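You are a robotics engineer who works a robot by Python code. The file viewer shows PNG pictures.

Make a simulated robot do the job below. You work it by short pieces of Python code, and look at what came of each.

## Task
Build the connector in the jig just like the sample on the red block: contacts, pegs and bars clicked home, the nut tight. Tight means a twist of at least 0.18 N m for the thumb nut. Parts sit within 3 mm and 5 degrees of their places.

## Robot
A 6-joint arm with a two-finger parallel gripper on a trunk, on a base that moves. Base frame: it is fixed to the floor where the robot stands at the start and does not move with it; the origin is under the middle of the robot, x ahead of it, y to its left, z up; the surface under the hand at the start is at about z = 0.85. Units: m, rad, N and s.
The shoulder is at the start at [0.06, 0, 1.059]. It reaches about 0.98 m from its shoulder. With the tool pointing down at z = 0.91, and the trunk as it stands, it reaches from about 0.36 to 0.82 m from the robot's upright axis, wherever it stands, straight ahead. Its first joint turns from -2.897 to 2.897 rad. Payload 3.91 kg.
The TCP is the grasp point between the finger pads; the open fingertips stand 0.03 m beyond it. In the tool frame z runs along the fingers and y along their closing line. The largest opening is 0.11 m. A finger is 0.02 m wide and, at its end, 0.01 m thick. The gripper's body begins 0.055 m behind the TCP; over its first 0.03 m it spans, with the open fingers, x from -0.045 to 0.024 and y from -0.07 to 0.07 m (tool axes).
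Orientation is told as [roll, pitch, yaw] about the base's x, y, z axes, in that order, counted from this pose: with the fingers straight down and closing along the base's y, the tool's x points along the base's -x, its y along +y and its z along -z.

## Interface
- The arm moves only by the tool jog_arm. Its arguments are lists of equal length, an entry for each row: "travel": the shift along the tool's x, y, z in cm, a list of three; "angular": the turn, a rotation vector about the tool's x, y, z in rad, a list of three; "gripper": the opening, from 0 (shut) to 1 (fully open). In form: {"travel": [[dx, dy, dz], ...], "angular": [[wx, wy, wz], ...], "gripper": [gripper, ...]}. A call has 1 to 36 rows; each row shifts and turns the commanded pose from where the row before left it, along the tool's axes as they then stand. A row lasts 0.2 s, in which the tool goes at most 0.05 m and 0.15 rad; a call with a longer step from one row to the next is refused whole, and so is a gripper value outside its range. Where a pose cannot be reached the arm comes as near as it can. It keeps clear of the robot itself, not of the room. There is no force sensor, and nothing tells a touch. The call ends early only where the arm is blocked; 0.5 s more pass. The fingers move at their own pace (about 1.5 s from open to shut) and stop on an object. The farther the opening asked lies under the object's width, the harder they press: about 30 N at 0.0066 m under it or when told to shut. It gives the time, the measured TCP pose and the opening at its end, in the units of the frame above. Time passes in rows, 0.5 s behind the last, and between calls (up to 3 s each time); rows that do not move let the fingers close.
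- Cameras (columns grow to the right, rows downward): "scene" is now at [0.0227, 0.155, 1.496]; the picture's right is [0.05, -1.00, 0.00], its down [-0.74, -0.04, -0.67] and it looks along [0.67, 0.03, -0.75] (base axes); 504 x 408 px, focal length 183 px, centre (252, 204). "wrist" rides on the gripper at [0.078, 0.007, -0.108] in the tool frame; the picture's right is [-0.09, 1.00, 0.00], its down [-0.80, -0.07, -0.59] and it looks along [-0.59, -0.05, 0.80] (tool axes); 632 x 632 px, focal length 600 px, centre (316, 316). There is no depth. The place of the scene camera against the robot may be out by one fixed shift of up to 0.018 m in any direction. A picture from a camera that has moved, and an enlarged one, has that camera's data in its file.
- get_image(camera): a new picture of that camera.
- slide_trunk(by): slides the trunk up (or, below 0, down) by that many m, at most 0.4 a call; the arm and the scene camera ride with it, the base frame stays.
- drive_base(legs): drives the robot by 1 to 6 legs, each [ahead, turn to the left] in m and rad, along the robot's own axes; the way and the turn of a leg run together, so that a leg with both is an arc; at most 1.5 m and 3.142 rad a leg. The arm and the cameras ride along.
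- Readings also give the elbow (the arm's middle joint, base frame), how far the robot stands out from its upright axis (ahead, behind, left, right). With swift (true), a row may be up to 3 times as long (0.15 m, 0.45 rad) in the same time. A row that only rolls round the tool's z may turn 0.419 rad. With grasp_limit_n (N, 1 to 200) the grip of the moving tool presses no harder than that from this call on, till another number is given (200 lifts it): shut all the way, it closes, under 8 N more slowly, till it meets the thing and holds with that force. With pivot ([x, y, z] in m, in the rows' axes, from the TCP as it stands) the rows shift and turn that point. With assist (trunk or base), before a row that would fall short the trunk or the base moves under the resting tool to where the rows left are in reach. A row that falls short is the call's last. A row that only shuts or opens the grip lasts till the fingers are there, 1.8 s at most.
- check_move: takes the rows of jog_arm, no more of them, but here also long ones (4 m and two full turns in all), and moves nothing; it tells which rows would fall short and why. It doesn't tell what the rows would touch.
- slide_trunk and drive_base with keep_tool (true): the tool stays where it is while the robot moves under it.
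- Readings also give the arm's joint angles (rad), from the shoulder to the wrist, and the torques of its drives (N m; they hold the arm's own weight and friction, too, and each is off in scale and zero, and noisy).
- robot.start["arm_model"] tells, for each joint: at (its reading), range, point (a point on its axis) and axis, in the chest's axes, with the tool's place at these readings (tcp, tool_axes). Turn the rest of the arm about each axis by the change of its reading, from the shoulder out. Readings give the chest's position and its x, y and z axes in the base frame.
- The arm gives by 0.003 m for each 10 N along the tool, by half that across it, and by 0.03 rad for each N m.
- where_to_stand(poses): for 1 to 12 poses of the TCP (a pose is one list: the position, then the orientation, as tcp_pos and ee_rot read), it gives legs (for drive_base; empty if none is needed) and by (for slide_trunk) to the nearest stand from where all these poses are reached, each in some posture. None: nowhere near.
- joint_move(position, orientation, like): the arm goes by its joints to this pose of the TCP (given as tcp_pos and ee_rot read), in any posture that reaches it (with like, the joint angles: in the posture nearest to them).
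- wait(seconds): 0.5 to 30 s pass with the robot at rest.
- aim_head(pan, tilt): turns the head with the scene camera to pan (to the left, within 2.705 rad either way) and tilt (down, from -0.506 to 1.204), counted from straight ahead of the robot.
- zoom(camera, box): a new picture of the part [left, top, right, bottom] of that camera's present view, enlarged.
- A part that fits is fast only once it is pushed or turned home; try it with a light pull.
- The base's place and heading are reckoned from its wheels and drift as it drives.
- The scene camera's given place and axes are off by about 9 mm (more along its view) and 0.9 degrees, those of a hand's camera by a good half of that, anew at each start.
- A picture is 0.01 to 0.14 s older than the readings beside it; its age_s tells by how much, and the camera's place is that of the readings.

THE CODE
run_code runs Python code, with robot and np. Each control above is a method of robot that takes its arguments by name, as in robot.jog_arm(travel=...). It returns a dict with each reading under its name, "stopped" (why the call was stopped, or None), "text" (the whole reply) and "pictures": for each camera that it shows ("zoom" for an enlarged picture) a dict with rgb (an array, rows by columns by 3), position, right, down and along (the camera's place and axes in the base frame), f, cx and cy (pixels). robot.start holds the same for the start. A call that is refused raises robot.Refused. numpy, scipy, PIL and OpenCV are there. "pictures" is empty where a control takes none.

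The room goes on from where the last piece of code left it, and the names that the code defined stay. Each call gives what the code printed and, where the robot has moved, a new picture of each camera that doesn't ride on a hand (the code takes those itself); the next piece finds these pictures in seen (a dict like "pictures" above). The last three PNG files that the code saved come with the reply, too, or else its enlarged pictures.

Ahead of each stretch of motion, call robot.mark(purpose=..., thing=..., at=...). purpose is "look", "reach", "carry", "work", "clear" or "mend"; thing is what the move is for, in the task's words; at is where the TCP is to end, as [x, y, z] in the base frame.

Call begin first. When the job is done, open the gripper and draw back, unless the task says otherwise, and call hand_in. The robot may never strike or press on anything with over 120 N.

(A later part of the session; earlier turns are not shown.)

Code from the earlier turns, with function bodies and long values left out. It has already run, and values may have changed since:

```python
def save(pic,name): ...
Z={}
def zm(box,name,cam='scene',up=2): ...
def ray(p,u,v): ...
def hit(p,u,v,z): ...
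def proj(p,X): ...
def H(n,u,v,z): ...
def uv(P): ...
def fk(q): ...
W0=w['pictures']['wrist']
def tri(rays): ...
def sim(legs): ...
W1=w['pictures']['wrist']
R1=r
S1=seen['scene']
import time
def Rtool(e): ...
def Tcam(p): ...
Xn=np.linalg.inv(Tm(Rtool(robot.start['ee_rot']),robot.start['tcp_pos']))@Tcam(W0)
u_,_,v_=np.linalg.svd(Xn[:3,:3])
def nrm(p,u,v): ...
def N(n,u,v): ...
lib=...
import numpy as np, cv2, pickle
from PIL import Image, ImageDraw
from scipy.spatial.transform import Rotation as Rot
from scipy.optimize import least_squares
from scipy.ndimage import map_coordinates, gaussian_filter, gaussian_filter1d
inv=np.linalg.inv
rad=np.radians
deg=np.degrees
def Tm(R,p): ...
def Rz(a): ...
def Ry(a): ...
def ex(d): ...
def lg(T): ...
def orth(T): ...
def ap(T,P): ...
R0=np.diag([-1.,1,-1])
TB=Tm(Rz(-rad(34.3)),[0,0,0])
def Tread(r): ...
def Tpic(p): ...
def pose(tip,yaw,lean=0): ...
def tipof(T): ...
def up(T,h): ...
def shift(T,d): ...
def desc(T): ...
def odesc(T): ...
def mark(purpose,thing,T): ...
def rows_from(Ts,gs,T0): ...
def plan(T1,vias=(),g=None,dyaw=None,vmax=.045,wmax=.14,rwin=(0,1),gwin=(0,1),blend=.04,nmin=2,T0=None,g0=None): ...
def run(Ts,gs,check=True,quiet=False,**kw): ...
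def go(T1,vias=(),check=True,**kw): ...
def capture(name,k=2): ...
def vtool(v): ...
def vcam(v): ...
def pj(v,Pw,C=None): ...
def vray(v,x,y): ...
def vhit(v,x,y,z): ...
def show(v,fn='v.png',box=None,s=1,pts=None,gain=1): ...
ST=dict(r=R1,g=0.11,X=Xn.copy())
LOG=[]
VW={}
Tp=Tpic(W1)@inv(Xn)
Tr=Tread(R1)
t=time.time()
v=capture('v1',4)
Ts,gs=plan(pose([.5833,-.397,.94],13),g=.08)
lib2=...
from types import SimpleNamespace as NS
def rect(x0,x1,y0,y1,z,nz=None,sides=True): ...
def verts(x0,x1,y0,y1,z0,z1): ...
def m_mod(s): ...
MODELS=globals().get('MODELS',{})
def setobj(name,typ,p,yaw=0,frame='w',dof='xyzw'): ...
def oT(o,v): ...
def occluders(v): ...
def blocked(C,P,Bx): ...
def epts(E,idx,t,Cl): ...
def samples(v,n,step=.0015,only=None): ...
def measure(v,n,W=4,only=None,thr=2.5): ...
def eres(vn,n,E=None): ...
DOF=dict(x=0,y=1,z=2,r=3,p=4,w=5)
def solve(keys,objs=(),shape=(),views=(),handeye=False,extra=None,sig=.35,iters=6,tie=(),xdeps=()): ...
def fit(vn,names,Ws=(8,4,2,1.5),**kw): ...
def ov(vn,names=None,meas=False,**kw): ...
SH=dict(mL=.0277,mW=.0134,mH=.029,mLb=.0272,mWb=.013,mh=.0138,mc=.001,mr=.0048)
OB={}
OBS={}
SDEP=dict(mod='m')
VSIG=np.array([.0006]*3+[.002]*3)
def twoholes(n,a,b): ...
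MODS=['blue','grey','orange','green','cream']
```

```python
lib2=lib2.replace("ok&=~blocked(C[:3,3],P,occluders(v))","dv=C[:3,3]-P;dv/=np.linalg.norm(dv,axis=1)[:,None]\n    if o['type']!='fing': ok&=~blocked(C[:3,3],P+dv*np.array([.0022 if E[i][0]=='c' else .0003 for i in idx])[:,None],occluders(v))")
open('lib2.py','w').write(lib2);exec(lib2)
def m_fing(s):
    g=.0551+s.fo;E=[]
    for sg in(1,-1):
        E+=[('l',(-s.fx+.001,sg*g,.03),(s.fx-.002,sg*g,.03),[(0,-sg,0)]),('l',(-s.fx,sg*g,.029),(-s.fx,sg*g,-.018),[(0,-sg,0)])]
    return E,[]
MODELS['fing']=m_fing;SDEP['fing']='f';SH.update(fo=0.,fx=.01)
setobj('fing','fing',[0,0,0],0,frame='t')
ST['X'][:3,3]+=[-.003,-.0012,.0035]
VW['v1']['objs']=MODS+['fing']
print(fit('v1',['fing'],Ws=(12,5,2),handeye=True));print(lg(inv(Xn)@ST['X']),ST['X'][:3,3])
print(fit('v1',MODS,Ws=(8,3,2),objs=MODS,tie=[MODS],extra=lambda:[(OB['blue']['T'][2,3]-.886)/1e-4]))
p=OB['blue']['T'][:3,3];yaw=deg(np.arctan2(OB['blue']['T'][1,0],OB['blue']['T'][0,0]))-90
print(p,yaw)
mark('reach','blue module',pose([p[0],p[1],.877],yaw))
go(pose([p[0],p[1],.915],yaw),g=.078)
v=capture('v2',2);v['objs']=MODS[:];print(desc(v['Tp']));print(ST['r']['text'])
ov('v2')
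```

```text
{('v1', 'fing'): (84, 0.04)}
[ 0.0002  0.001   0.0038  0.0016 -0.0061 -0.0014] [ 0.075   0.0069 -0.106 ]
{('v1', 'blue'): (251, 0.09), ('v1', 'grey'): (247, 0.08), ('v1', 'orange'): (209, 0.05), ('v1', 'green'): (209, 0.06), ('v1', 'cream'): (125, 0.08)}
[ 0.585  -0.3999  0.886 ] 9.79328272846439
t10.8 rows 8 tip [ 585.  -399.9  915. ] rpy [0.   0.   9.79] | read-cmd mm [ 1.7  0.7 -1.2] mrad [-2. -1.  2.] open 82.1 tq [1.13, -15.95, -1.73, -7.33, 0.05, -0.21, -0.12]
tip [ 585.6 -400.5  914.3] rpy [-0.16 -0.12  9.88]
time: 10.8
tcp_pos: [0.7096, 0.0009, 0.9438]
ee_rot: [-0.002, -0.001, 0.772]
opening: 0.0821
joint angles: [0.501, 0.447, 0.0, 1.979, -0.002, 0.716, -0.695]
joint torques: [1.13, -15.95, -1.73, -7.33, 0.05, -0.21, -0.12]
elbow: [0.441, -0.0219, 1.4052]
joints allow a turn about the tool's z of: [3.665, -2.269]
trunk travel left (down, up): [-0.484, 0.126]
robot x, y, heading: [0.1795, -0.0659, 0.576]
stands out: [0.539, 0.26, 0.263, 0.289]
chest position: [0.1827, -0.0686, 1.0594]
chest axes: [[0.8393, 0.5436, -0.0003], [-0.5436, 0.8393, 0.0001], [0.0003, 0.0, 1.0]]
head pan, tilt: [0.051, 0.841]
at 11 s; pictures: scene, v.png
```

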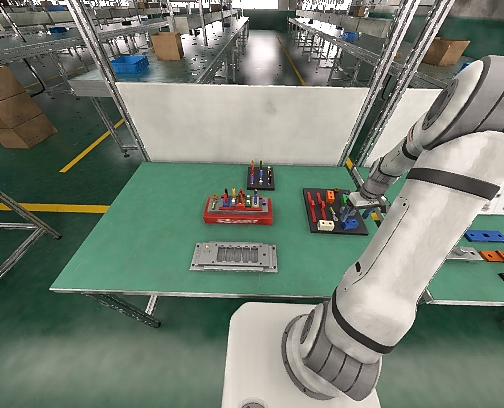

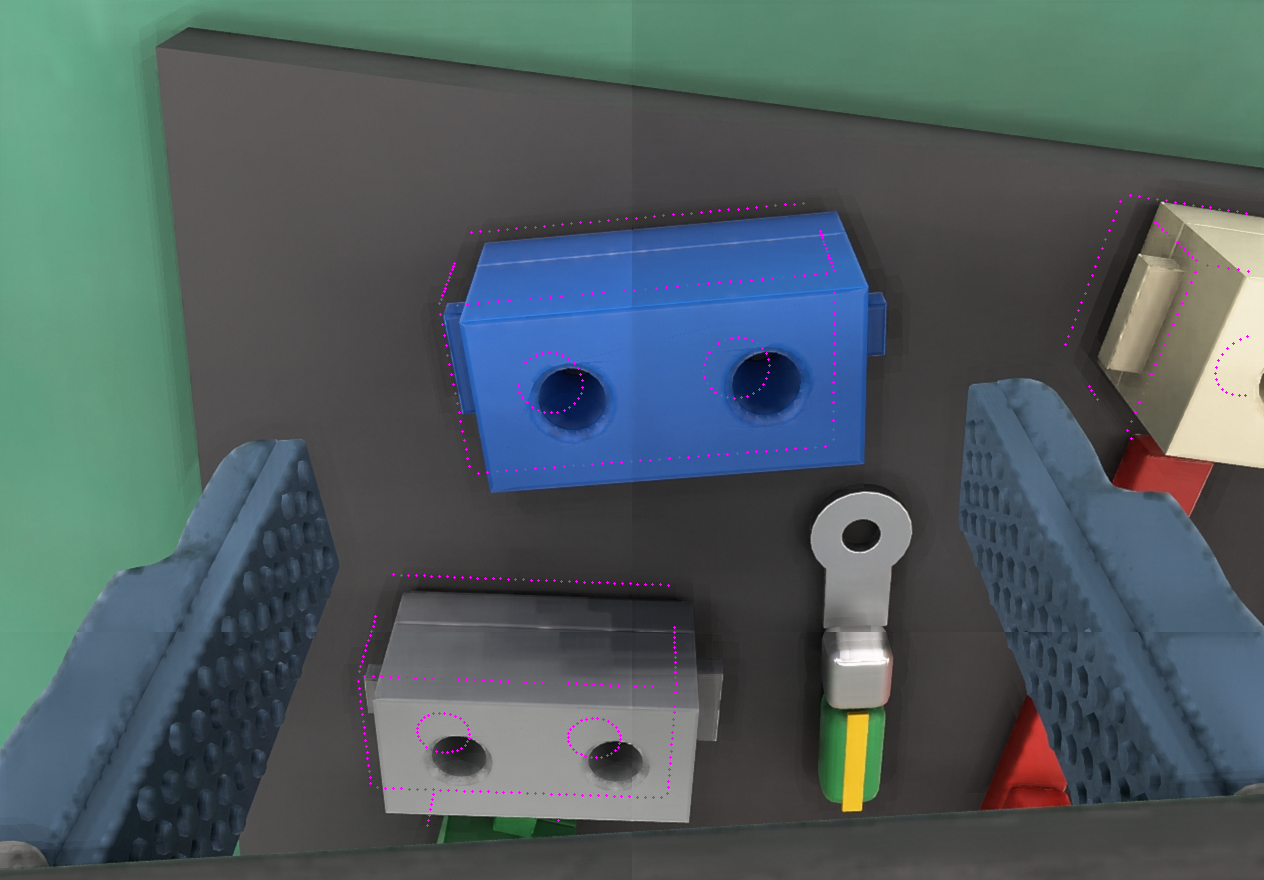

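```python
lib3=r'''
def pnp_view(vn,pairs):
    v=VW[vn]
    def f(d):
        v['d']=d;return np.r_[np.concatenate([pj(v,ap(oT(OB[n],v),np.array(P,float)))-np.array(xy) for n,P,xy in pairs])/2,d/np.array([.01]*3+[.005]*3)]
    s=least_squares(f,v['d'].copy(),x_scale=1e-3);v['d']=s.x;return s.x,np.round(s.fun[:-6]*2,1)
def fitview(vn,names,Ws=(8,4,2,1.5)):
    v=VW[vn];v['sig']=np.array([.005]*3+[.005]*3);o=fit(vn,names,Ws,views=[vn]);v.pop('sig');return o
def yawof(T): return deg(np.arctan2(T[1,0],T[0,0]))
def fres(): return eres('v1','fing')[::2]/.5
'''
open('lib3.py','w').write(lib3);exec(lib3)
VW['v2']['open']=.078
L,Wd=SH['mL'],SH['mW']
print(pnp_view('v2',[('blue',(-L,Wd,0),(463,324)),('blue',(L,Wd,0),(867,288)),('blue',(L,-Wd,0),(864,463)),('blue',(-L,-Wd,0),(492,491))]))
print(fitview('v2',['blue','grey','cream'],Ws=(4,2,1.5)))
for it in range(2):
    keys=list(OBS)
    print(solve(keys,objs=MODS,shape=['mL','mW','mH','mLb','mWb','mh','mr','mc','fx','fo'],views=['v1','v2'],handeye=True,tie=[MODS]))
    for vn,n in keys: measure(VW[vn],n,1.5)
print({k:round(x*1000,2) for k,x in SH.items()});print(lg(inv(Xn)@ST['X']),ST['X'][:3,3],VW['v1']['d'],VW['v2']['d'])
for n in MODS: print(n,odesc(OB[n]['T']))
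print('blue in tool',odesc(inv(vtool(VW['v2']))@OB['blue']['T']))
print({k:round(x*1000,2) for k,x in ST['sd'].items() if k[0]!='o' or k[1]=='blue'})
ov('v2',box=[340,170,1264,860])
```

```text
(array([ 0.0008, -0.0038,  0.0045, -0.0005, -0.0002,  0.0013]), array([-0.7, -1.2,  0.5,  0.3, -1. ,  0.3,  1.2,  0.6]))
{('v2', 'blue'): (229, 0.2), ('v2', 'grey'): (220, 0.39), ('v2', 'cream'): (65, 0.23)}
{('v1', 'blue'): (251, 0.05), ('v1', 'grey'): (247, 0.05), ('v1', 'orange'): (209, 0.04), ('v1', 'green'): (209, 0.05), ('v1', 'cream'): (125, 0.02), ('v1', 'fing'): (84, 0.07), ('v2', 'blue'): (229, 0.08), ('v2', 'grey'): (220, 0.09), ('v2', 'cream'): (65, 0.06)}
{('v1', 'blue'): (210, 0.03), ('v1', 'grey'): (242, 0.05), ('v1', 'orange'): (205, 0.04), ('v1', 'green'): (205, 0.05), ('v1', 'cream'): (122, 0.02), ('v1', 'fing'): (82, 0.07), ('v2', 'blue'): (224, 0.07), ('v2', 'grey'): (213, 0.09), ('v2', 'cream'): (68, 0.05)}
{'mL': np.float64(27.07), 'mW': np.float64(13.06), 'mH': np.float64(31.7), 'mLb': np.float64(27.2), 'mWb': np.float64(13.16), 'mh': np.float64(13.52), 'mc': np.float64(1.11), 'mr': np.float64(4.67), 'fo': np.float64(0.82), 'fx': np.float64(8.71)}
[-0.0002  0.0005  0.0007  0.0044 -0.0044 -0.0018] [ 0.0772  0.0067 -0.1082] [ 0.0001  0.     -0.      0.0002  0.0006 -0.0007] [-0.0001 -0.      0.     -0.0009 -0.      0.0007]
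blue p [ 579.51 -396.89  899.18] rpy [ 0.    0.   99.87]
grey p [ 649.71 -412.69  899.18] rpy [  0.     0.   -87.49]
orange p [ 734.73 -359.4   899.18] rpy [  0.     0.   170.81]
green p [ 710.77 -422.98  899.18] rpy [  0.     0.   168.76]
cream p [ 571.28 -297.81  899.18] rpy [ 0.    0.   86.44]
blue in tool p [ 5.55  4.64 45.08] rpy [-179.88    0.11   89.97]
{('o', 'blue', 0): np.float64(2.38), ('o', 'blue', 1): np.float64(0.56), ('o', 'blue', 2): np.float64(3.05), ('o', 'blue', 5): np.float64(3.05), ('s', 'mL', 0): np.float64(0.11), ('s', 'mW', 0): np.float64(0.05), ('s', 'mH', 0): np.float64(0.31), ('s', 'mLb', 0): np.float64(0.19), ('s', 'mWb', 0): np.float64(0.14), ('s', 'mh', 0): np.float64(0.06), ('s', 'mr', 0): np.float64(0.03), ('s', 'mc', 0): np.float64(0.09), ('s', 'fx', 0): np.float64(2.34), ('s', 'fo', 0): np.float64(1.2), ('v', 'v1', 0): np.float64(0.49), ('v', 'v1', 1): np.float64(0.53), ('v', 'v1', 2): np.float64(0.59), ('v', 'v1', 3): np.float64(1.7), ('v', 'v1', 4): np.float64(1.66), ('v', 'v1', 5): np.float64(1.5), ('v', 'v2', 0): np.float64(0.5), ('v', 'v2', 1): np.float64(0.52), ('v', 'v2', 2): np.float64(0.59), ('v', 'v2', 3): np.float64(1.66), ('v', 'v2', 4): np.float64(1.66), ('v', 'v2', 5): np.float64(1.51), ('X', 0, 0): np.float64(0.47), ('X', 0, 1): np.float64(2.01), ('X', 0, 2): np.float64(3.24), ('X', 0, 3): np.float64(2.01), ('X', 0, 4): np.float64(2.64), ('X', 0, 5): np.float64(1.38)}
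at 11 s; pictures: v.png
```

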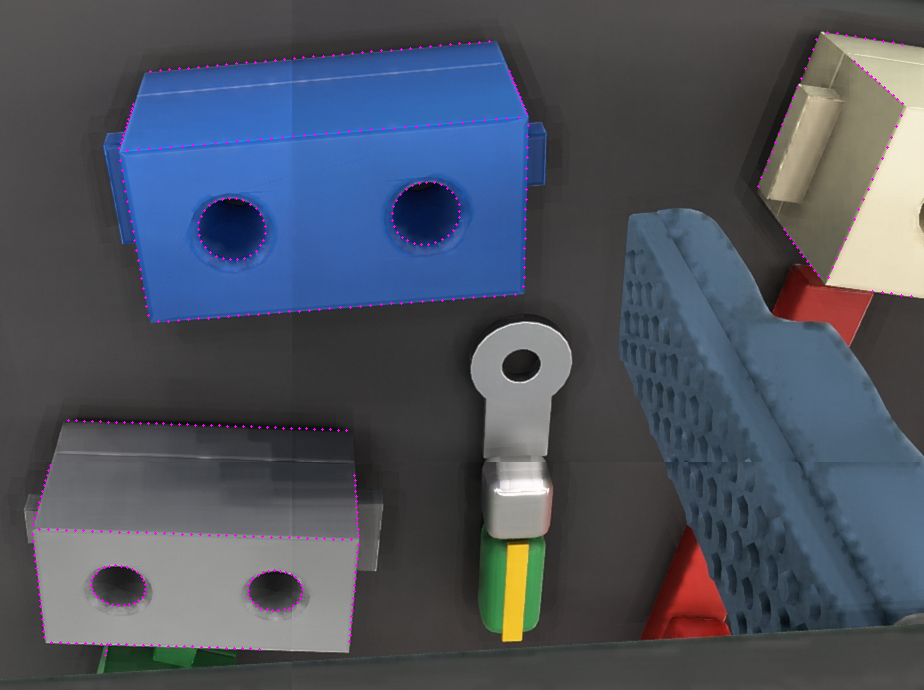

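```python
lib3+=r'''
def oT(o,v):
    if o['frame']=='w': return o['T']
    if o['frame']=='f': return vtool(v)@Tm(np.eye(3),[0,o['sg']*v['open']/2,0])
    return vtool(v)@o['T']
def m_fL(s,sg=-1):
    g=s.fo*sg
    return [('l',(-s.fx+.002,g,.03),(s.fx-.003,g,.03),[(0,-sg,0)]),('l',(-s.fx,g,.028),(-s.fx,g,-.018),[(0,-sg,0)])],[]
def m_fR(s): return m_fL(s,1)
def lhit(vn,n,x,y,ax,val):
    v=VW[vn];o,d=vray(v,x,y);Ti=inv(oT(OB[n],v));o=ap(Ti,o);d=Ti[:3,:3]@d;return np.round((o+d*(val-o[ax])/d[ax])*1000,2)
'''
lib2=lib2.replace("if o['type']!='fing':","if o['frame']!='f':");open('lib2.py','w').write(lib2);exec(lib2)
open('lib3.py','w').write(lib3);exec(lib3)
MODELS['fL']=m_fL;MODELS['fR']=m_fR;SDEP['fL']=SDEP['fR']='f'
OB.pop('fing');OBS.pop(('v1','fing'));VW['v1']['objs']=MODS[:]
for n,sg in(('fL',-1),('fR',1)): setobj(n,n,[0,0,0],frame='f');OB[n]['sg']=sg
VW['v1']['open']=.11
for vn in('v1','v2'):
    for n in('fL','fR'): print(vn,n,measure(VW[vn],n,4),np.round(np.percentile(eres(vn,n),[10,50,90]),2))
MS=['mL','mW','mH','mLb','mWb','mh','mr','mc']
print(solve(list(OBS),objs=MODS,shape=MS+['fx','fo'],views=['v1','v2'],handeye=True,tie=[MODS]))
print({k:round(float(x)*1000,2) for k,x in SH.items()});print(lg(inv(Xn)@ST['X']),ST['X'][:3,3]);print(odesc(OB['blue']['T']))
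print('tab',lhit('v2','cream',1181,268,0,-SH['mL']),lhit('v2','cream',1141,371,0,-SH['mL']))
print('tab narrow',lhit('v1','orange',560+563/.9,828/.9,0,SH['mL']),lhit('v1','orange',560+600/.9,828/.9,0,SH['mL']))
for a,b in [((287,358),(311,283)),((353,517),(279,460)),((787,288),(770,473)),((704,154),(768,295)),((774,203),(807,382))]:
    X_,e=tri([ray(Z['jig'],a[0]/2,a[1]/2),ray(Z['jig1'],b[0]/2,b[1]/2)]);print(uv(X_),e,uv(H('jig1',*b,.88)))
print('scene check',uv(H('trayB1',763,568,.899)),uv(H('trayB1',677,577,.899)),ap(OB['blue']['T'],np.array([[-.0135,0,0],[.0135,0,0]])))
show(VW['v2'],box=[1050,180,1264,480],s=3)
```

```text
v1 fL 38 [-0.53 -0.32  0.34]
v1 fR 38 [-0.39  0.36  0.58]
v2 fL 4 [-2.98 -0.56  1.95]
v2 fR 20 [-3.09  1.08  3.28]
{('v1', 'blue'): (246, 0.04), ('v1', 'grey'): (242, 0.05), ('v1', 'orange'): (205, 0.04), ('v1', 'green'): (205, 0.05), ('v1', 'cream'): (122, 0.02), ('v2', 'blue'): (224, 0.08), ('v2', 'grey'): (213, 0.09), ('v2', 'cream'): (71, 0.05), ('v1', 'fL'): (38, 0.05), ('v1', 'fR'): (38, 0.1), ('v2', 'fL'): (4, 2.39), ('v2', 'fR'): (20, 2.42)}
{'mL': 27.05, 'mW': 13.05, 'mH': 31.78, 'mLb': 27.15, 'mWb': 13.11, 'mh': 13.51, 'mc': 1.11, 'mr': 4.67, 'fo': -0.07, 'fx': 7.72}
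[-0.0003 -0.0005  0.003   0.0046 -0.0045 -0.0016] [ 0.0767  0.0066 -0.1058]
p [ 579.96 -396.94  896.89] rpy [ 0.    0.   99.86]
tab [-27.05   7.94 -17.62] [-27.05  -7.61 -16.61]
tab narrow [ 27.05   3.64 -15.88] [ 27.05  -3.9  -16.63]
[0.4942 0.1459 0.859 ] [np.float64(3.28), np.float64(3.28)] [0.4789 0.1398 0.88  ]
[0.4233 0.1459 0.8603] [np.float64(3.25), np.float64(3.25)] [0.4111 0.1401 0.88  ]
[ 0.4265 -0.0283  0.852 ] [np.float64(2.92), np.float64(2.92)] [ 0.411 -0.028  0.88 ]
[ 0.4952 -0.0278  0.8555] [np.float64(2.87), np.float64(2.87)] [ 0.4785 -0.0276  0.88  ]
[ 0.462  -0.0421  0.8521] [np.float64(3.12), np.float64(3.12)] [ 0.4447 -0.0412  0.88  ]
scene check [ 0.587  -0.4038  0.899 ] [ 0.583  -0.3773  0.899 ] [[ 0.5823 -0.4102  0.8969]
 [ 0.5777 -0.3836  0.8969]]
at 11 s; pictures: v.png
```

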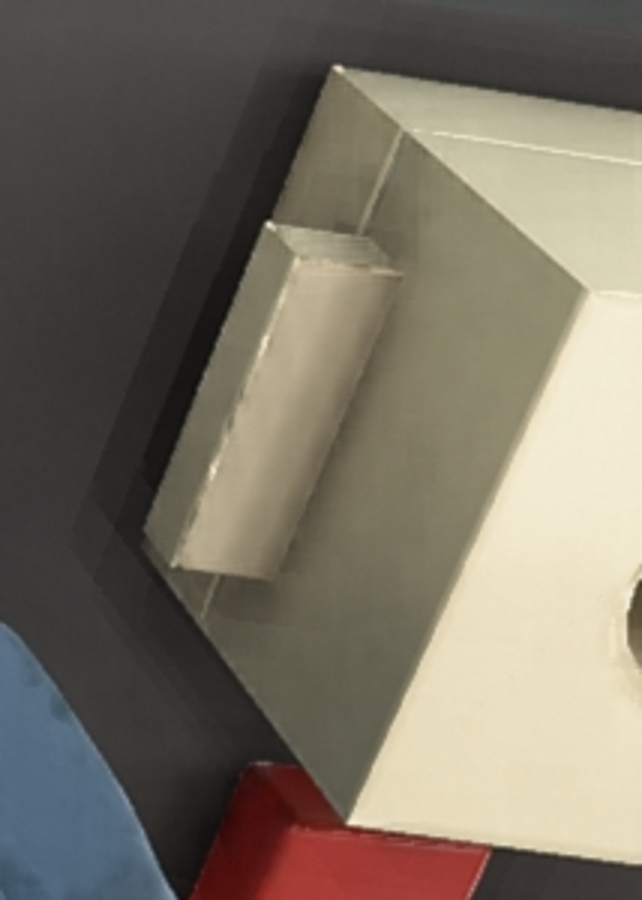

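```python
for n in('fL','fR'): OBS.pop(('v2',n))
solve(list(OBS),objs=MODS,shape=MS+['fx','fo'],views=['v1','v2'],handeye=True,tie=[MODS],extra=lambda:[(SH['fo']-.0003)/.0003])
print(ST['X'][:3,3],odesc(OB['blue']['T']),SH['fo'])
lib3+=r'''
def tocmd(T,vn=None):
    """commanded pose that brings the tool to T, given where the last picture shows it to be"""
    v=VW[vn or ST['view']];A=vtool(v);Cc=v['Tc']
    R=Cc[:3,:3]@A[:3,:3].T@T[:3,:3];p=tipof(T)+tipof(Cc)-tipof(A)
    return Tm(R,p-.03*R[:,2])
def grip(g=0.,**kw): return run([ST['cmd'].copy()],[g],check=False,**kw)
'''
open('lib3.py','w').write(lib3);exec(lib3)
T=OB['blue']['T'];G=tocmd(pose(T[:3,3]-[0,0,.011],yawof(T)-90));print(desc(G))
go(G,vias=[tipof(G)+[0,0,.016]],g=.07,vmax=.015)
r=grip()
assert .048<r['opening']<.056
Hv=pose([.442,.111,.93],-90)
mark('carry','blue module',up(Hv,-.045))
go(Hv,vias=[tipof(G)+[0,0,.07],[.48,-.10,.965],[.442,.111,.96]],rwin=(.08,.92))
v=capture('v3',2);print(desc(v['Tp']));show(v)
```

```text
[ 0.0775  0.0066 -0.1068] p [ 579.18 -397.    897.74] rpy [ 0.    0.   99.88] 0.0003212097161442367
tip [ 578.5 -396.4  887.5] rpy [0.1  0.13 9.83]
t12.5 rows 4 tip [ 578.5 -396.4  887.5] rpy [0.1  0.13 9.83] | read-cmd mm [ 0.1  0.4 -0.9] mrad [-3. -4.  2.] open 69.8 tq [1.06, -15.96, -1.77, -7.28, -0.03, -0.14, -0.14]
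t13.5 rows 1 tip [ 578.5 -396.4  887.5] rpy [0.1  0.13 9.83] | read-cmd mm [ 0.3  0.3 -1. ] mrad [-3. -4.  2.] open 53.5 tq [0.85, -15.44, -1.63, -7.05, -0.01, -0.22, -0.12]
t17.6 rows 18 tip [442. 111. 930.] rpy [  0.   0. -90.] | read-cmd mm [ 0.1  0.5 -0.2] mrad [-2. -2. -6.] open 53.5 tq [0.55, -11.8, -1.7, -7.48, -0.07, -0.13, -0.14]
tip [441.9 109.6 930.1] rpy [  0.08  -0.13 -90.25]
at 18 s; pictures: scene, v.png
```

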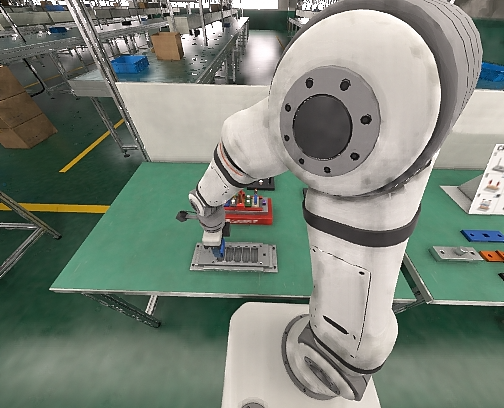

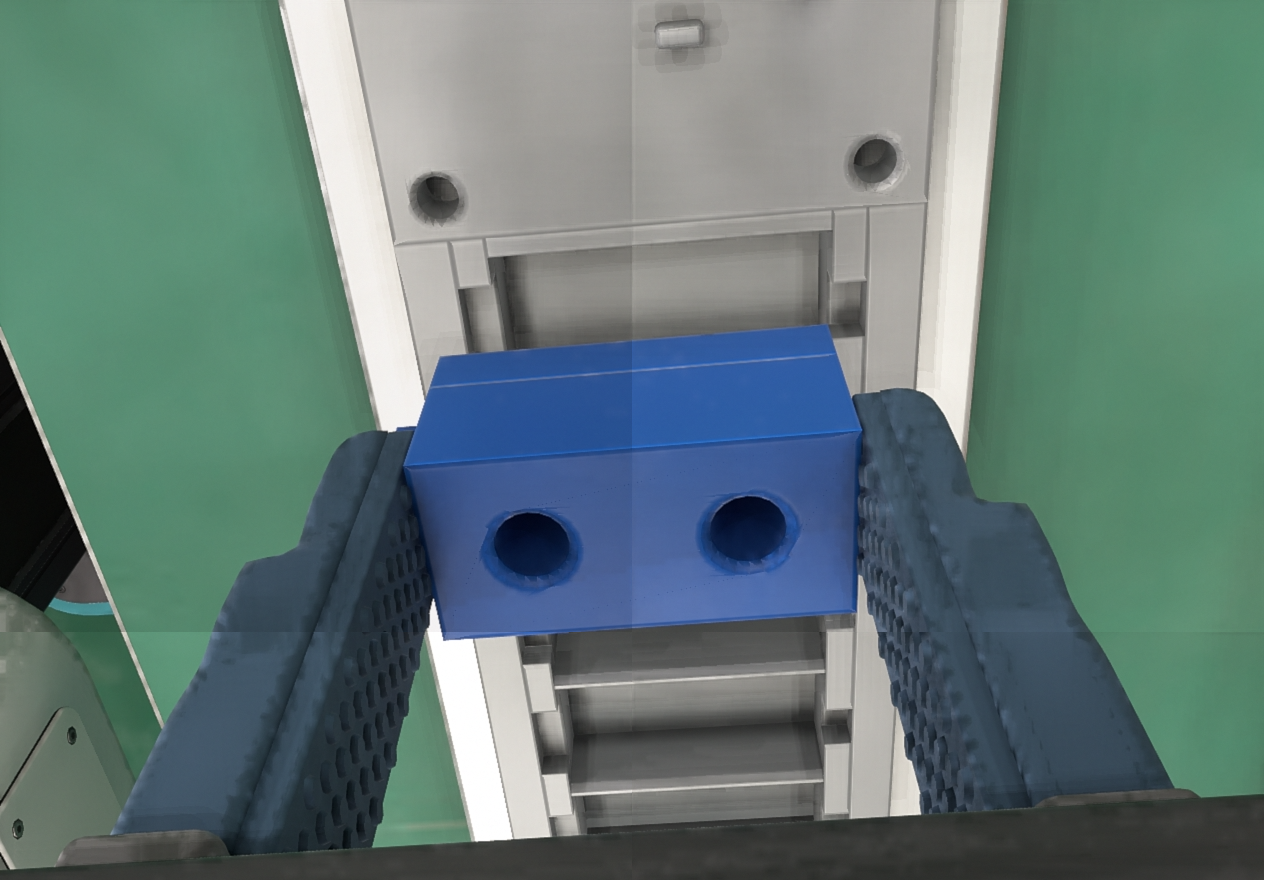

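```python
v=capture('v3',4)
OB['hb']=dict(type='mod',T=Tm(inv(pose([0,0,0],-90))[:3,:3],[0,0,.019]),frame='t',dof='xyzrpw')
v['objs']=['hb']
print(fit('v3',['hb'],Ws=(8,4,2,1.5),objs=['hb']));print(odesc(OB['hb']['T']),odesc(oT(OB['hb'],v)))
for nm,xy in dict(h1=(436,198),h2=(876,163),pc1=(489,258),pc2=(831,229),d2a=(555,687),d2b=(823,671),d3a=(572,794),d3b=(821,781),e1=(395,246),e2=(927,202),t1=(459,290),t1b=(491,287),t2=(835,283),t2b=(866,281),t3=(864,323)).items():
    print(nm,np.round(vhit(v,xy[0]*2,xy[1]*2,.88)*1000,1))
ov('v3',box=[700,200,1950,900],fn='a.png');ov('v3',box=[900,1150,1900,1700],fn='b.png')
zm([186,205,284,284],'jig2')
```

```text
{('v3', 'hb'): (224, 0.08)}
p [-1.08 -0.16 20.06] rpy [-179.74    0.23   89.95] p [441.76 108.56 940.02] rpy [ 0.13 -0.31 -0.2 ]
h1 [413.2 135.5 880. ]
h2 [479.8 134.5 880. ]
pc1 [419.7 125.7 880. ]
pc2 [473.1 125.2 880. ]
d2a [418.6  39.  880. ]
d2b [471.8  38.1 880. ]
d3a [418.4   9.5 880. ]
d3b [471.4   8.4 880. ]
e1 [405.4 128.9 880. ]
e2 [487.7 128.  880. ]
t1 [414.1 121.  880. ]
t1b [419.3 121.  880. ]
t2 [473.8 116.6 880. ]
t2b [478.7 116.5 880. ]
t3 [478.5 109.5 880. ]
jig2 (408, 504, 3) 939.9 339.4 -4.3
at 18 s; pictures: a.png, b.png, jig2.png
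```

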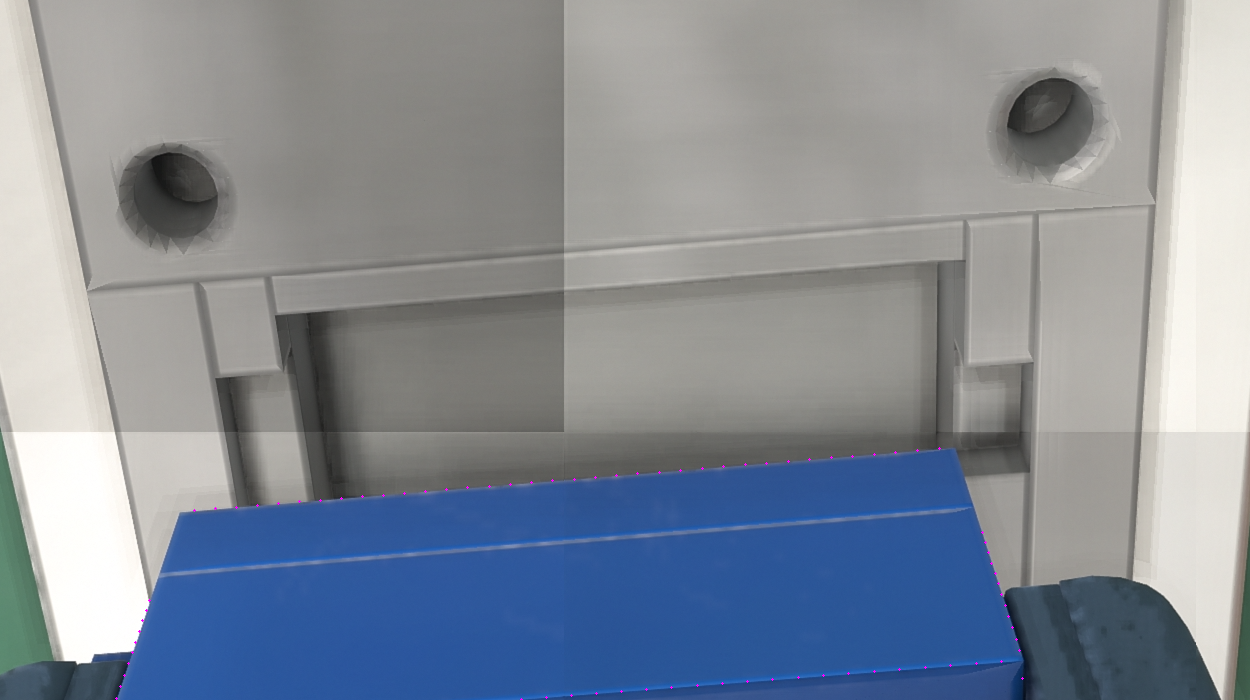

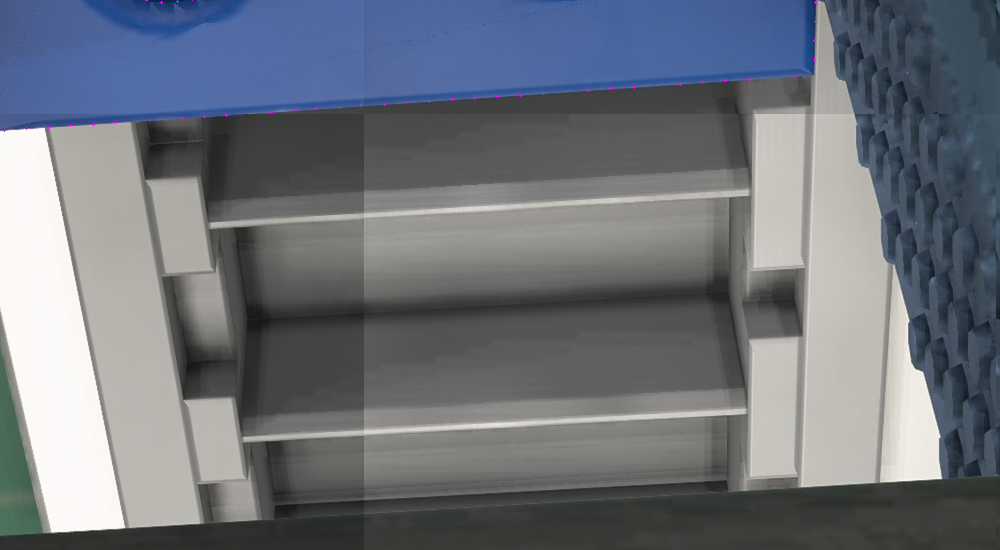

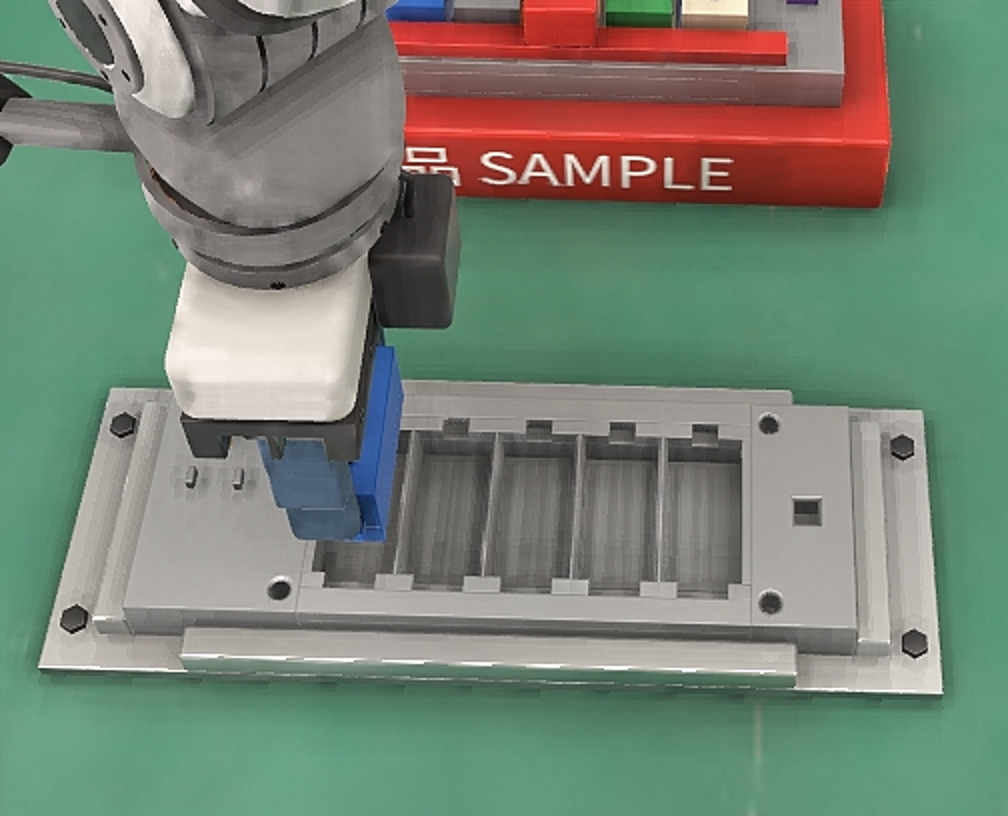

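```python
lib2=lib2.replace("ok=(ap(inv(C),P)[:,2]>.03)&(x[:,0]>6*k)&(x[:,0]<626*k)&(x[:,1]>6*k)&(x[:,1]<k*(427-x[:,0]/k*.057))",
 "ok=(ap(inv(C),P)[:,2]>.03)&(x[:,0]>6*k)&(x[:,0]<v['img'].shape[1]-6*k)&(x[:,1]>6*k)&(x[:,1]<(v['img'].shape[0]-6*k if 'Cp' in v else k*(427-x[:,0]/k*.057)))")
lib2=lib2.replace("return p[0]=='X' or","return ('Cp' in VW[k[0]] and p[0]=='v') or (p[0]=='X' and 'Cp' not in VW[k[0]]) or")
lib2=lib2.replace("    for n in v.get('objs',[]):","    if 'Cp' in v: Bx+=[(T,(-.026,-.072,-.12),(.026,.072,-.053)),(T,(-.05,-.05,-.3),(.05,.05,-.11)),(T,(-.047,-.03,-.12),(0,.03,-.06)),(T,(0,-.02,-.17),(.11,.03,-.09))]\n    for n in v.get('objs',[]):")
open('lib2.py','w').write(lib2);exec(lib2)
lib3+=r'''
def vtool(v): return vtool(VW[v['wv']]) if 'Cp' in v else v['T0']@ex(v['d'])
def vcam(v): return v['Cp']@ex(VW['SC']['d'])@ex(v['d']) if 'Cp' in v else vtool(v)@ST['X']
def vray(v,x,y):
    C=vcam(v);c=np.ones(2)*v['c'];d=C[:3,:3]@np.array([(x-c[0])/v['f'],(y-c[1])/v['f'],1]);return C[:3,3],d/np.linalg.norm(d)
def sview(name,z,wv,objs):
    VW[name]=dict(name=name,img=np.asarray(z['rgb']),k=1,f=z['f'],c=np.array([z['cx'],z['cy']]),Cp=ST['Cp'],wv=wv,open=VW[wv]['open'],d=np.zeros(6),sig=np.array([.0002]*3+[.0003]*3),objs=list(objs));return VW[name]
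def scapture(name,P,objs,w=64):
    S=dict(Cp=ST['Cp'],d=np.zeros(6),f=182.8,c=np.array([252.,204]));x,y=pj(S,np.asarray(P,float));h=round(w*408/504)
    x=int(x-w/2);y=int(y-h/2)
    return sview(name,robot.zoom(camera='scene',box=[x,y,x+w,y+h])['pictures']['zoom'],ST['view'],objs)
def m_jig(s):
    U=[(0,0,1)];E=[('c',(a*s.jhx,b*s.jhy,-s.jhc),s.jhr,U) for a in(1,-1) for b in(1,-1)]
    E+=[('l',(-s.jpx,b*s.jpy,0),(s.jpx,b*s.jpy,0),U) for b in(1,-1)]
    for a,w in((1,s.jtn),(-1,s.jtw)):
        ys=[-s.jpy]
        for i in range(5):
            y=(i-2)*s.jp;ys+=[y-w,y+w]
            E+=[('l',(a*s.jpx,y+b*w,0),(a*s.jtx,y+b*w,0),U) for b in(1,-1)]+[('l',(a*s.jtx,y-w,0),(a*s.jtx,y+w,0),U)]
        ys+=[s.jpy]
        E+=[('l',(a*s.jpx,ys[2*i],0),(a*s.jpx,ys[2*i+1],0),U) for i in range(6)]
    E+=rect(-s.jex,s.jex,s.jy0,s.jy1,0,1)+rect(-s.jkr,s.jkr,s.jky-s.jkr,s.jky+s.jkr,0,1)
    return E,[]
'''
open('lib3.py','w').write(lib3);exec(lib3)
MODELS['jig']=m_jig;SDEP['jig']='j'
SH.update(jhx=.0345,jhy=.085,jhc=.0011,jhr=.0033,jpx=.0276,jpy=.075,jp=.0302,jtn=.0048,jtw=.009,jtx=.033,jex=.0425,jy0=-.114,jy1=.137,jkr=.005,jky=-.0985)
ST['Cp']=Tpic(S1);VW['SC']=dict(name='SC',d=np.zeros(6),sig=np.array([.009]*3+[.012]*3))
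v=VW['v3'];a=vhit(v,872,396,.873);b=vhit(v,1752,326,.873);yw=deg(np.arctan2(*(b-a)[1::-1]));c=(a+b)/2-Rz(rad(yw))@[0,.085,0];c[2]=.873
print(c,yw,np.linalg.norm(a-b))
setobj('jig','jig',c,yw);v['objs']=['hb','jig']
s1=sview('s1',Z['trayB1'],'v1',MODS);s3=sview('s3',Z['jig2'],'v3',['hb','jig']);s2=sview('s2',Z['jig1'],'v1',['jig'])
prs=[(s1,'blue',(-.0135,0,0),(763,568)),(s1,'blue',(.0135,0,0),(677,577)),(s1,'orange',(-.0135,0,0),(444,173)),(s1,'cream',(.0135,0,0),(346,585)),(s2,'jig',(.0345,.085,0),(311,283)),(s2,'jig',(-.0345,.085,0),(279,460)),(s2,'jig',(-.0345,-.085,0),(770,473)),(s2,'jig',(.0345,-.085,0),(768,295)),(s3,'hb',(-.027,-.013,0),(374,493)),(s3,'hb',(.027,-.013,0),(394,347))]
def f(d):
    VW['SC']['d']=d;return np.r_[np.concatenate([pj(s,ap(oT(OB[n],s),np.array(P,float)))-np.array(xy)/2 for s,n,P,xy in prs]),d/VW['SC']['sig']]
s=least_squares(f,np.zeros(6),x_scale=1e-3);VW['SC']['d']=s.x;print(s.x,np.round(s.fun,1))
ov('v3',s=.5,fn='a.png');ov('s3',s=2.4,box=[0,130,504,370],fn='b.png')
```

```text
[0.445  0.0481 0.873 ] -0.925127664146372 0.06912145286807571
[0.0038 0.0051 0.0011 0.0021 0.0058 0.0046] [-0.7 -0.4 -0.4  0.7  0.8 -1.2 -1.9  0.9  1.4 -0.9  0.9  0.   2.5  2.1  3.6  0.6 -2.9 -0.6 -2.3 -1.5  0.4  0.6  0.1  0.2  0.5  0.4]
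at 18 s; pictures: a.png, b.png
```

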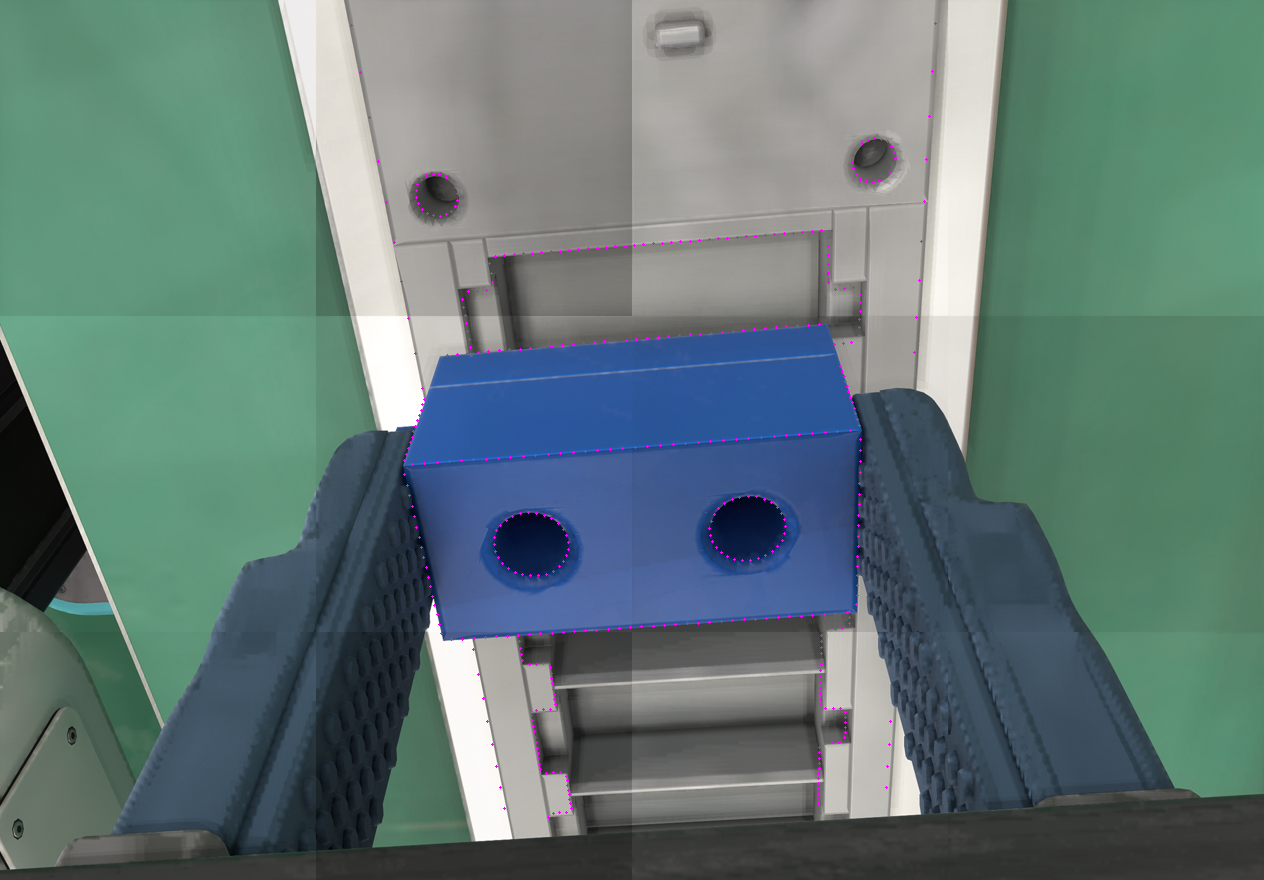

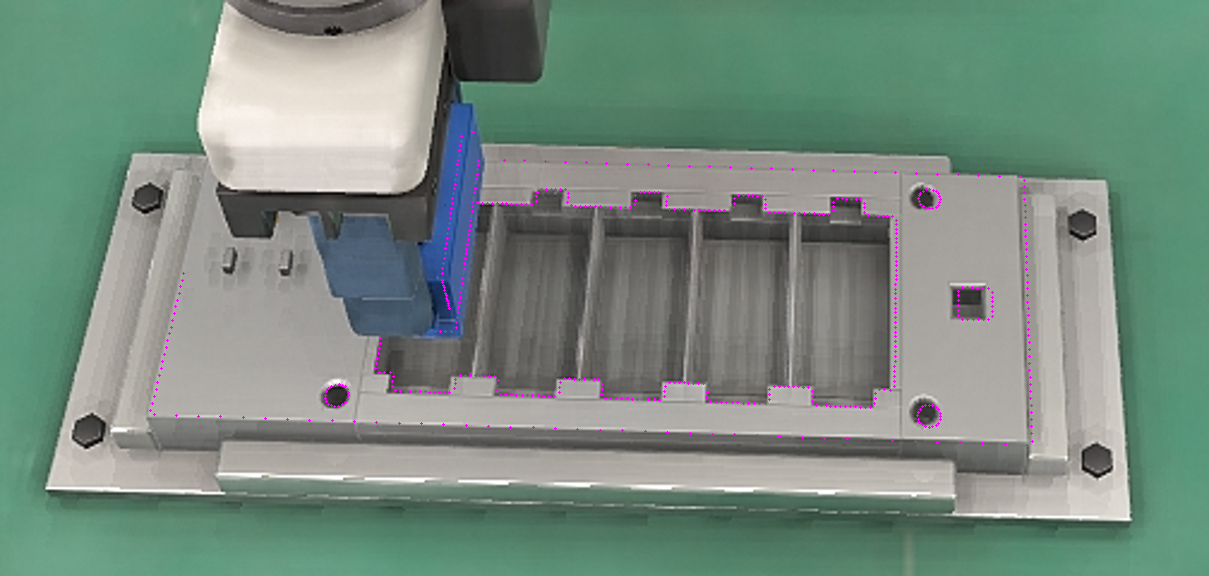

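```python
lib=lib.replace("            big[i*632:(i+1)*632,j*632:(j+1)*632]=z['rgb']",
"""            a=np.asarray(z['rgb']).astype(np.float32);bb=np.asarray(p['rgb'])[i*b:(i+1)*b,j*b:(j+1)*b].astype(np.float32);sm=cv2.resize(a,(b,b),interpolation=cv2.INTER_AREA)
            mk=(sm.max(2)<225)&(bb.max(2)<225)
            gn=bb[mk].mean(0)/sm[mk].mean(0) if mk.sum()>500 else 1
            big[i*632:(i+1)*632,j*632:(j+1)*632]=np.clip(a*gn,0,255)""")
open('lib1.py','w').write(lib)
lib2=lib2.replace("    m=x+nr*off[:,None]\n","    m=x+nr*off[:,None]\n    if k>1: ok&=~(((abs((m+316)%632-316)<.8*k)&(abs(nr)>.5)).any(1))\n")
open('lib2.py','w').write(lib2)
def reload():
    for f in ('lib1.py','lib2.py','lib3.py','lib4.py'):
        try: src=open(f).read()
        except FileNotFoundError: continue
        exec(src,globals())
reload()
v=capture('v3',4);v['objs']=['hb','jig']
JS=[k for k in SH if k[0]=='j'];SH['jky']=-.097
def fpri(): return [(SH['fo']-.0003)/.0003,(OB['hb']['T'][1,3])/.0002,(SH['mL']-.027)/.00005]
for W in (3,2,1.5,1.5):
    for vn in('v3','s2','s3','s1'):
        for n in VW[vn]['objs']: measure(VW[vn],n,W)
    o=solve(list(OBS),objs=MODS+['jig','hb'],shape=MS+JS+['fx','fo'],views=['v1','v2','v3','SC','s1','s2','s3'],handeye=True,tie=[MODS],extra=fpri,iters=3,sig=.2)
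print(o)
def shp(p=''): print({k:round(float(x)*1000,2) for k,x in SH.items() if k.startswith(p)})
shp();print(ST['X'][:3,3],lg(inv(Xn)@ST['X']))
for n in['v1','v2','v3','SC','s1','s2','s3']: print(n,VW[n]['d']*1000)
for n in MODS+['jig','hb']: print(n,odesc(OB[n]['T']))
print('held in jig',odesc(inv(OB['jig']['T'])@oT(OB['hb'],v)))
ov('v3',box=[700,200,1950,900],fn='a.png');ov('s3',s=2.4,box=[0,130,504,370],fn='b.png')
```

```text
{('v1', 'blue'): (246, 0.04), ('v1', 'grey'): (242, 0.05), ('v1', 'orange'): (205, 0.03), ('v1', 'green'): (205, 0.06), ('v1', 'cream'): (122, 0.02), ('v2', 'blue'): (224, 0.08), ('v2', 'grey'): (213, 0.09), ('v2', 'cream'): (71, 0.05), ('v1', 'fL'): (38, 0.04), ('v1', 'fR'): (38, 0.07), ('v3', 'hb'): (219, 0.08), ('v3', 'jig'): (229, 0.1), ('s2', 'jig'): (581, 0.17), ('s3', 'hb'): (85, 0.11), ('s3', 'jig'): (480, 0.18), ('s1', 'blue'): (251, 0.15), ('s1', 'grey'): (251, 0.19), ('s1', 'orange'): (251, 0.16), ('s1', 'green'): (233, 0.17), ('s1', 'cream'): (251, 0.16)}
{'mL': 26.99, 'mW': 13.02, 'mH': 31.74, 'mLb': 27.05, 'mWb': 13.07, 'mh': 13.48, 'mc': 1.13, 'mr': 4.65, 'fo': 0.37, 'fx': 9.37, 'jhx': 33.84, 'jhy': 82.95, 'jhc': 0.94, 'jhr': 3.29, 'jpx': 27.47, 'jpy': 73.4, 'jp': 29.97, 'jtn': 4.7, 'jtw': 8.76, 'jtx': 33.04, 'jex': 41.97, 'jy0': -112.9, 'jy1': 134.65, 'jkr': 4.92, 'jky': -96.45}
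[ 0.0756  0.0069 -0.1069] [ 0.0001  0.001   0.0027  0.0049 -0.0059 -0.0015]
v1 [-0.193   0.1201  0.1066  0.2995  1.1306 -0.121 ]
v2 [ 0.0643 -0.2075 -0.6471 -1.8835 -0.3093  1.2078]
v3 [ 0.0754 -0.1487  0.4888  0.7823  0.3397 -0.9484]
SC [-5.4134 10.7645  5.9513 10.7716 17.6974  2.2373]
s1 [-0.0119  0.054   0.0319 -0.0855 -0.005  -0.0275]
s2 [-0.0068 -0.0348  0.001   0.067   0.0148  0.0232]
s3 [ 0.016  -0.0139 -0.03    0.0253  0.0013  0.0057]
blue p [ 580.64 -396.87  899.01] rpy [ 0.    0.   99.78]
grey p [ 650.58 -412.72  899.  ] rpy [  0.    0.  -87.6]
orange p [ 735.27 -359.75  899.01] rpy [  0.     0.   170.74]
green p [ 711.37 -423.06  899.01] rpy [  0.     0.   168.68]
cream p [ 572.59 -298.11  899.01] rpy [ 0.    0.   86.34]
jig p [445.3   49.42 876.63] rpy [ 0.    0.   -0.67]
hb p [-2.63 -0.09 19.53] rpy [-179.74    0.19   90.01]
held in jig p [-4.32 57.63 63.43] rpy [ 0.15 -0.22  0.47]
at 18 s; pictures: a.png, b.png
```

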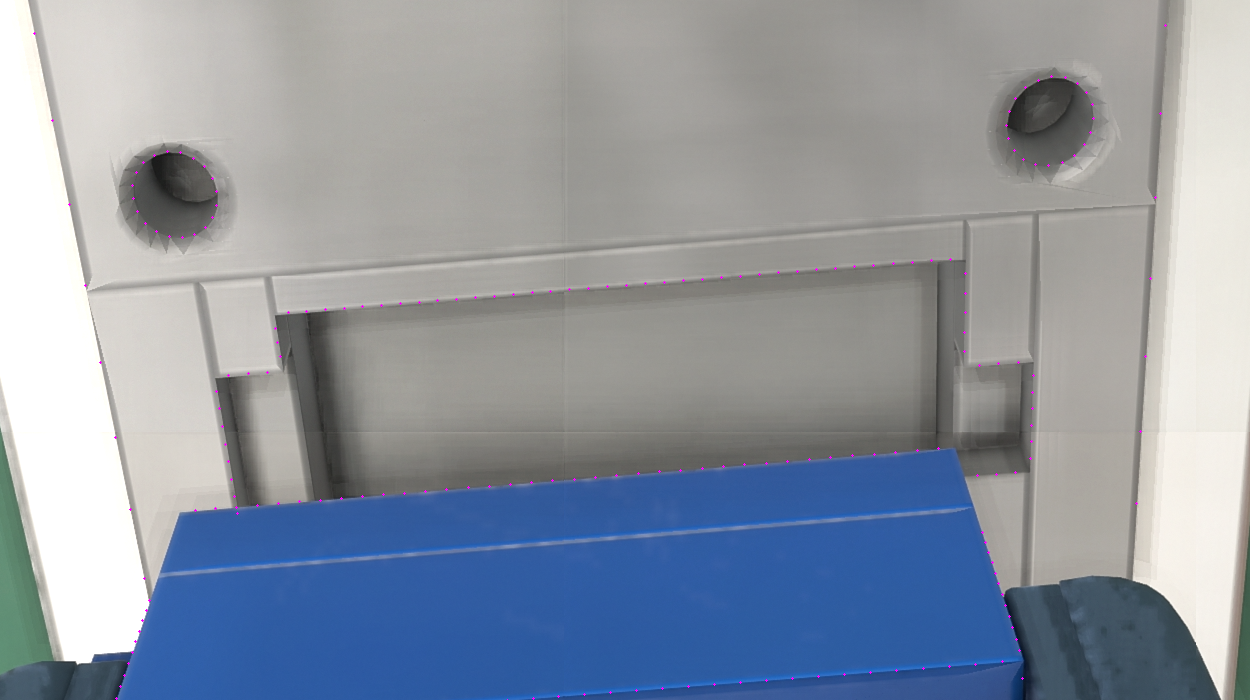

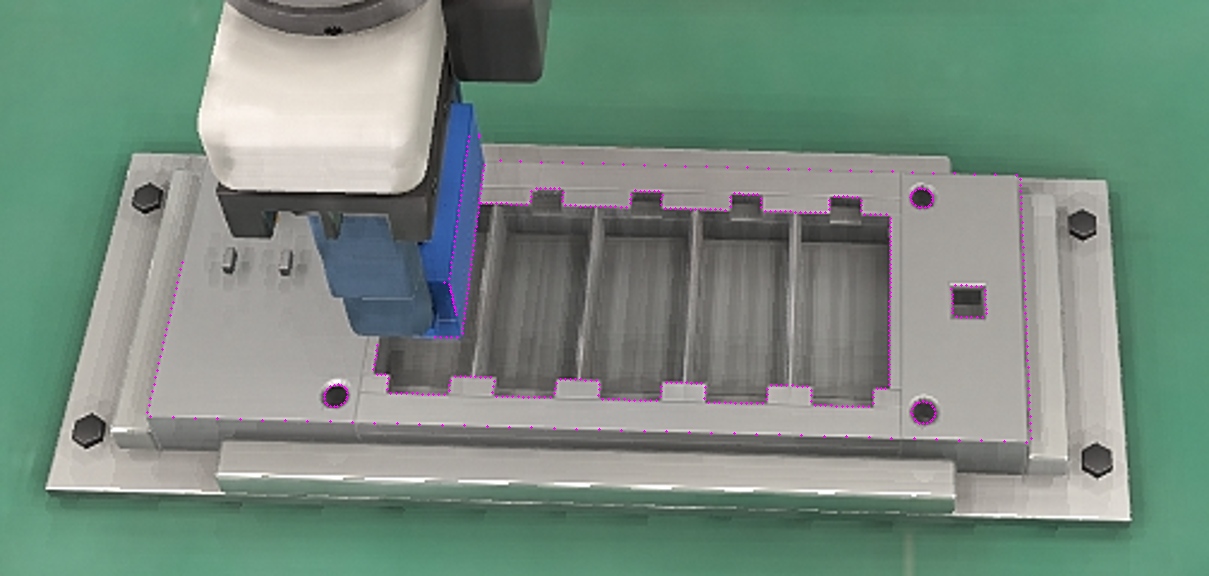

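```python
lib4=r'''
def J(x,y,z,yaw=0): return OB['jig']['T']@Tm(Rz(rad(yaw)),[x,y,z])
def aim(h,Tw): return tocmd(Tw@inv(OB[h]['T']))
def injig(h): return inv(OB['jig']['T'])@oT(OB[h],VW[ST['view']])
def look(name,objs,world,held=None,k=2,Ws=(6,3,1.5,1.2)):
    """picture; the tool's pose from the known things in it, and the held part's pose in the hand"""
    v=capture(name,k);v['objs']=list(objs)
    o=fitview(name,world,Ws) if world else {}
    if held: o.update(fit(name,[held],Ws,objs=[held],sig=.2))
    A=vtool(v);Cc=v['Tc']
    print(name,o,'true-cmd',np.round((tipof(A)-tipof(Cc))*1000,2),np.round(Rot.from_matrix(A[:3,:3]@Cc[:3,:3].T).as_rotvec()*1000,1))
    if held: print('  in hand',odesc(OB[held]['T']),'| in jig',odesc(injig(held)))
    return v
'''
open('lib4.py','w').write(lib4);reload()
print(desc(vtool(VW['v3'])),desc(ST['cmd']))
T=aim('hb',J(0,.06,.035))
go(T,vias=[tipof(T)+[0,0,.012]],vmax=.015)
OB['hb2']=dict(OB['hb'])
v=look('v4',['hb2','jig'],['jig'],'hb2',k=4)
ov('v4',box=[600,300,2000,1500],s=.8)
```

```text
tip [441.8 109.7 929.6] rpy [  0.03  -0.11 -90.19] tip [442. 111. 930.] rpy [  0.   0. -90.]
t18.7 rows 4 tip [446.3 113.3 901.6] rpy [ -0.22  -0.15 -90.47] | read-cmd mm [ 1.  -1.7  0. ] mrad [ 1. -4.  4.] open 53.5 tq [1.2, -13.18, -1.72, -6.29, -0.02, -0.25, -0.17]
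v4 {('v4', 'jig'): (189, 0.14), ('v4', 'hb2'): (218, 0.06)} true-cmd [ 0.63 -1.09 -0.92] [-0.6 -5.3  4.3]
  in hand p [-2.65 -0.1  19.55] rpy [-179.69    0.12   90.04] | in jig p [ 0.83 60.19 34.47] rpy [ 0.12 -0.21  0.41]
at 19 s; pictures: scene, v.png
```

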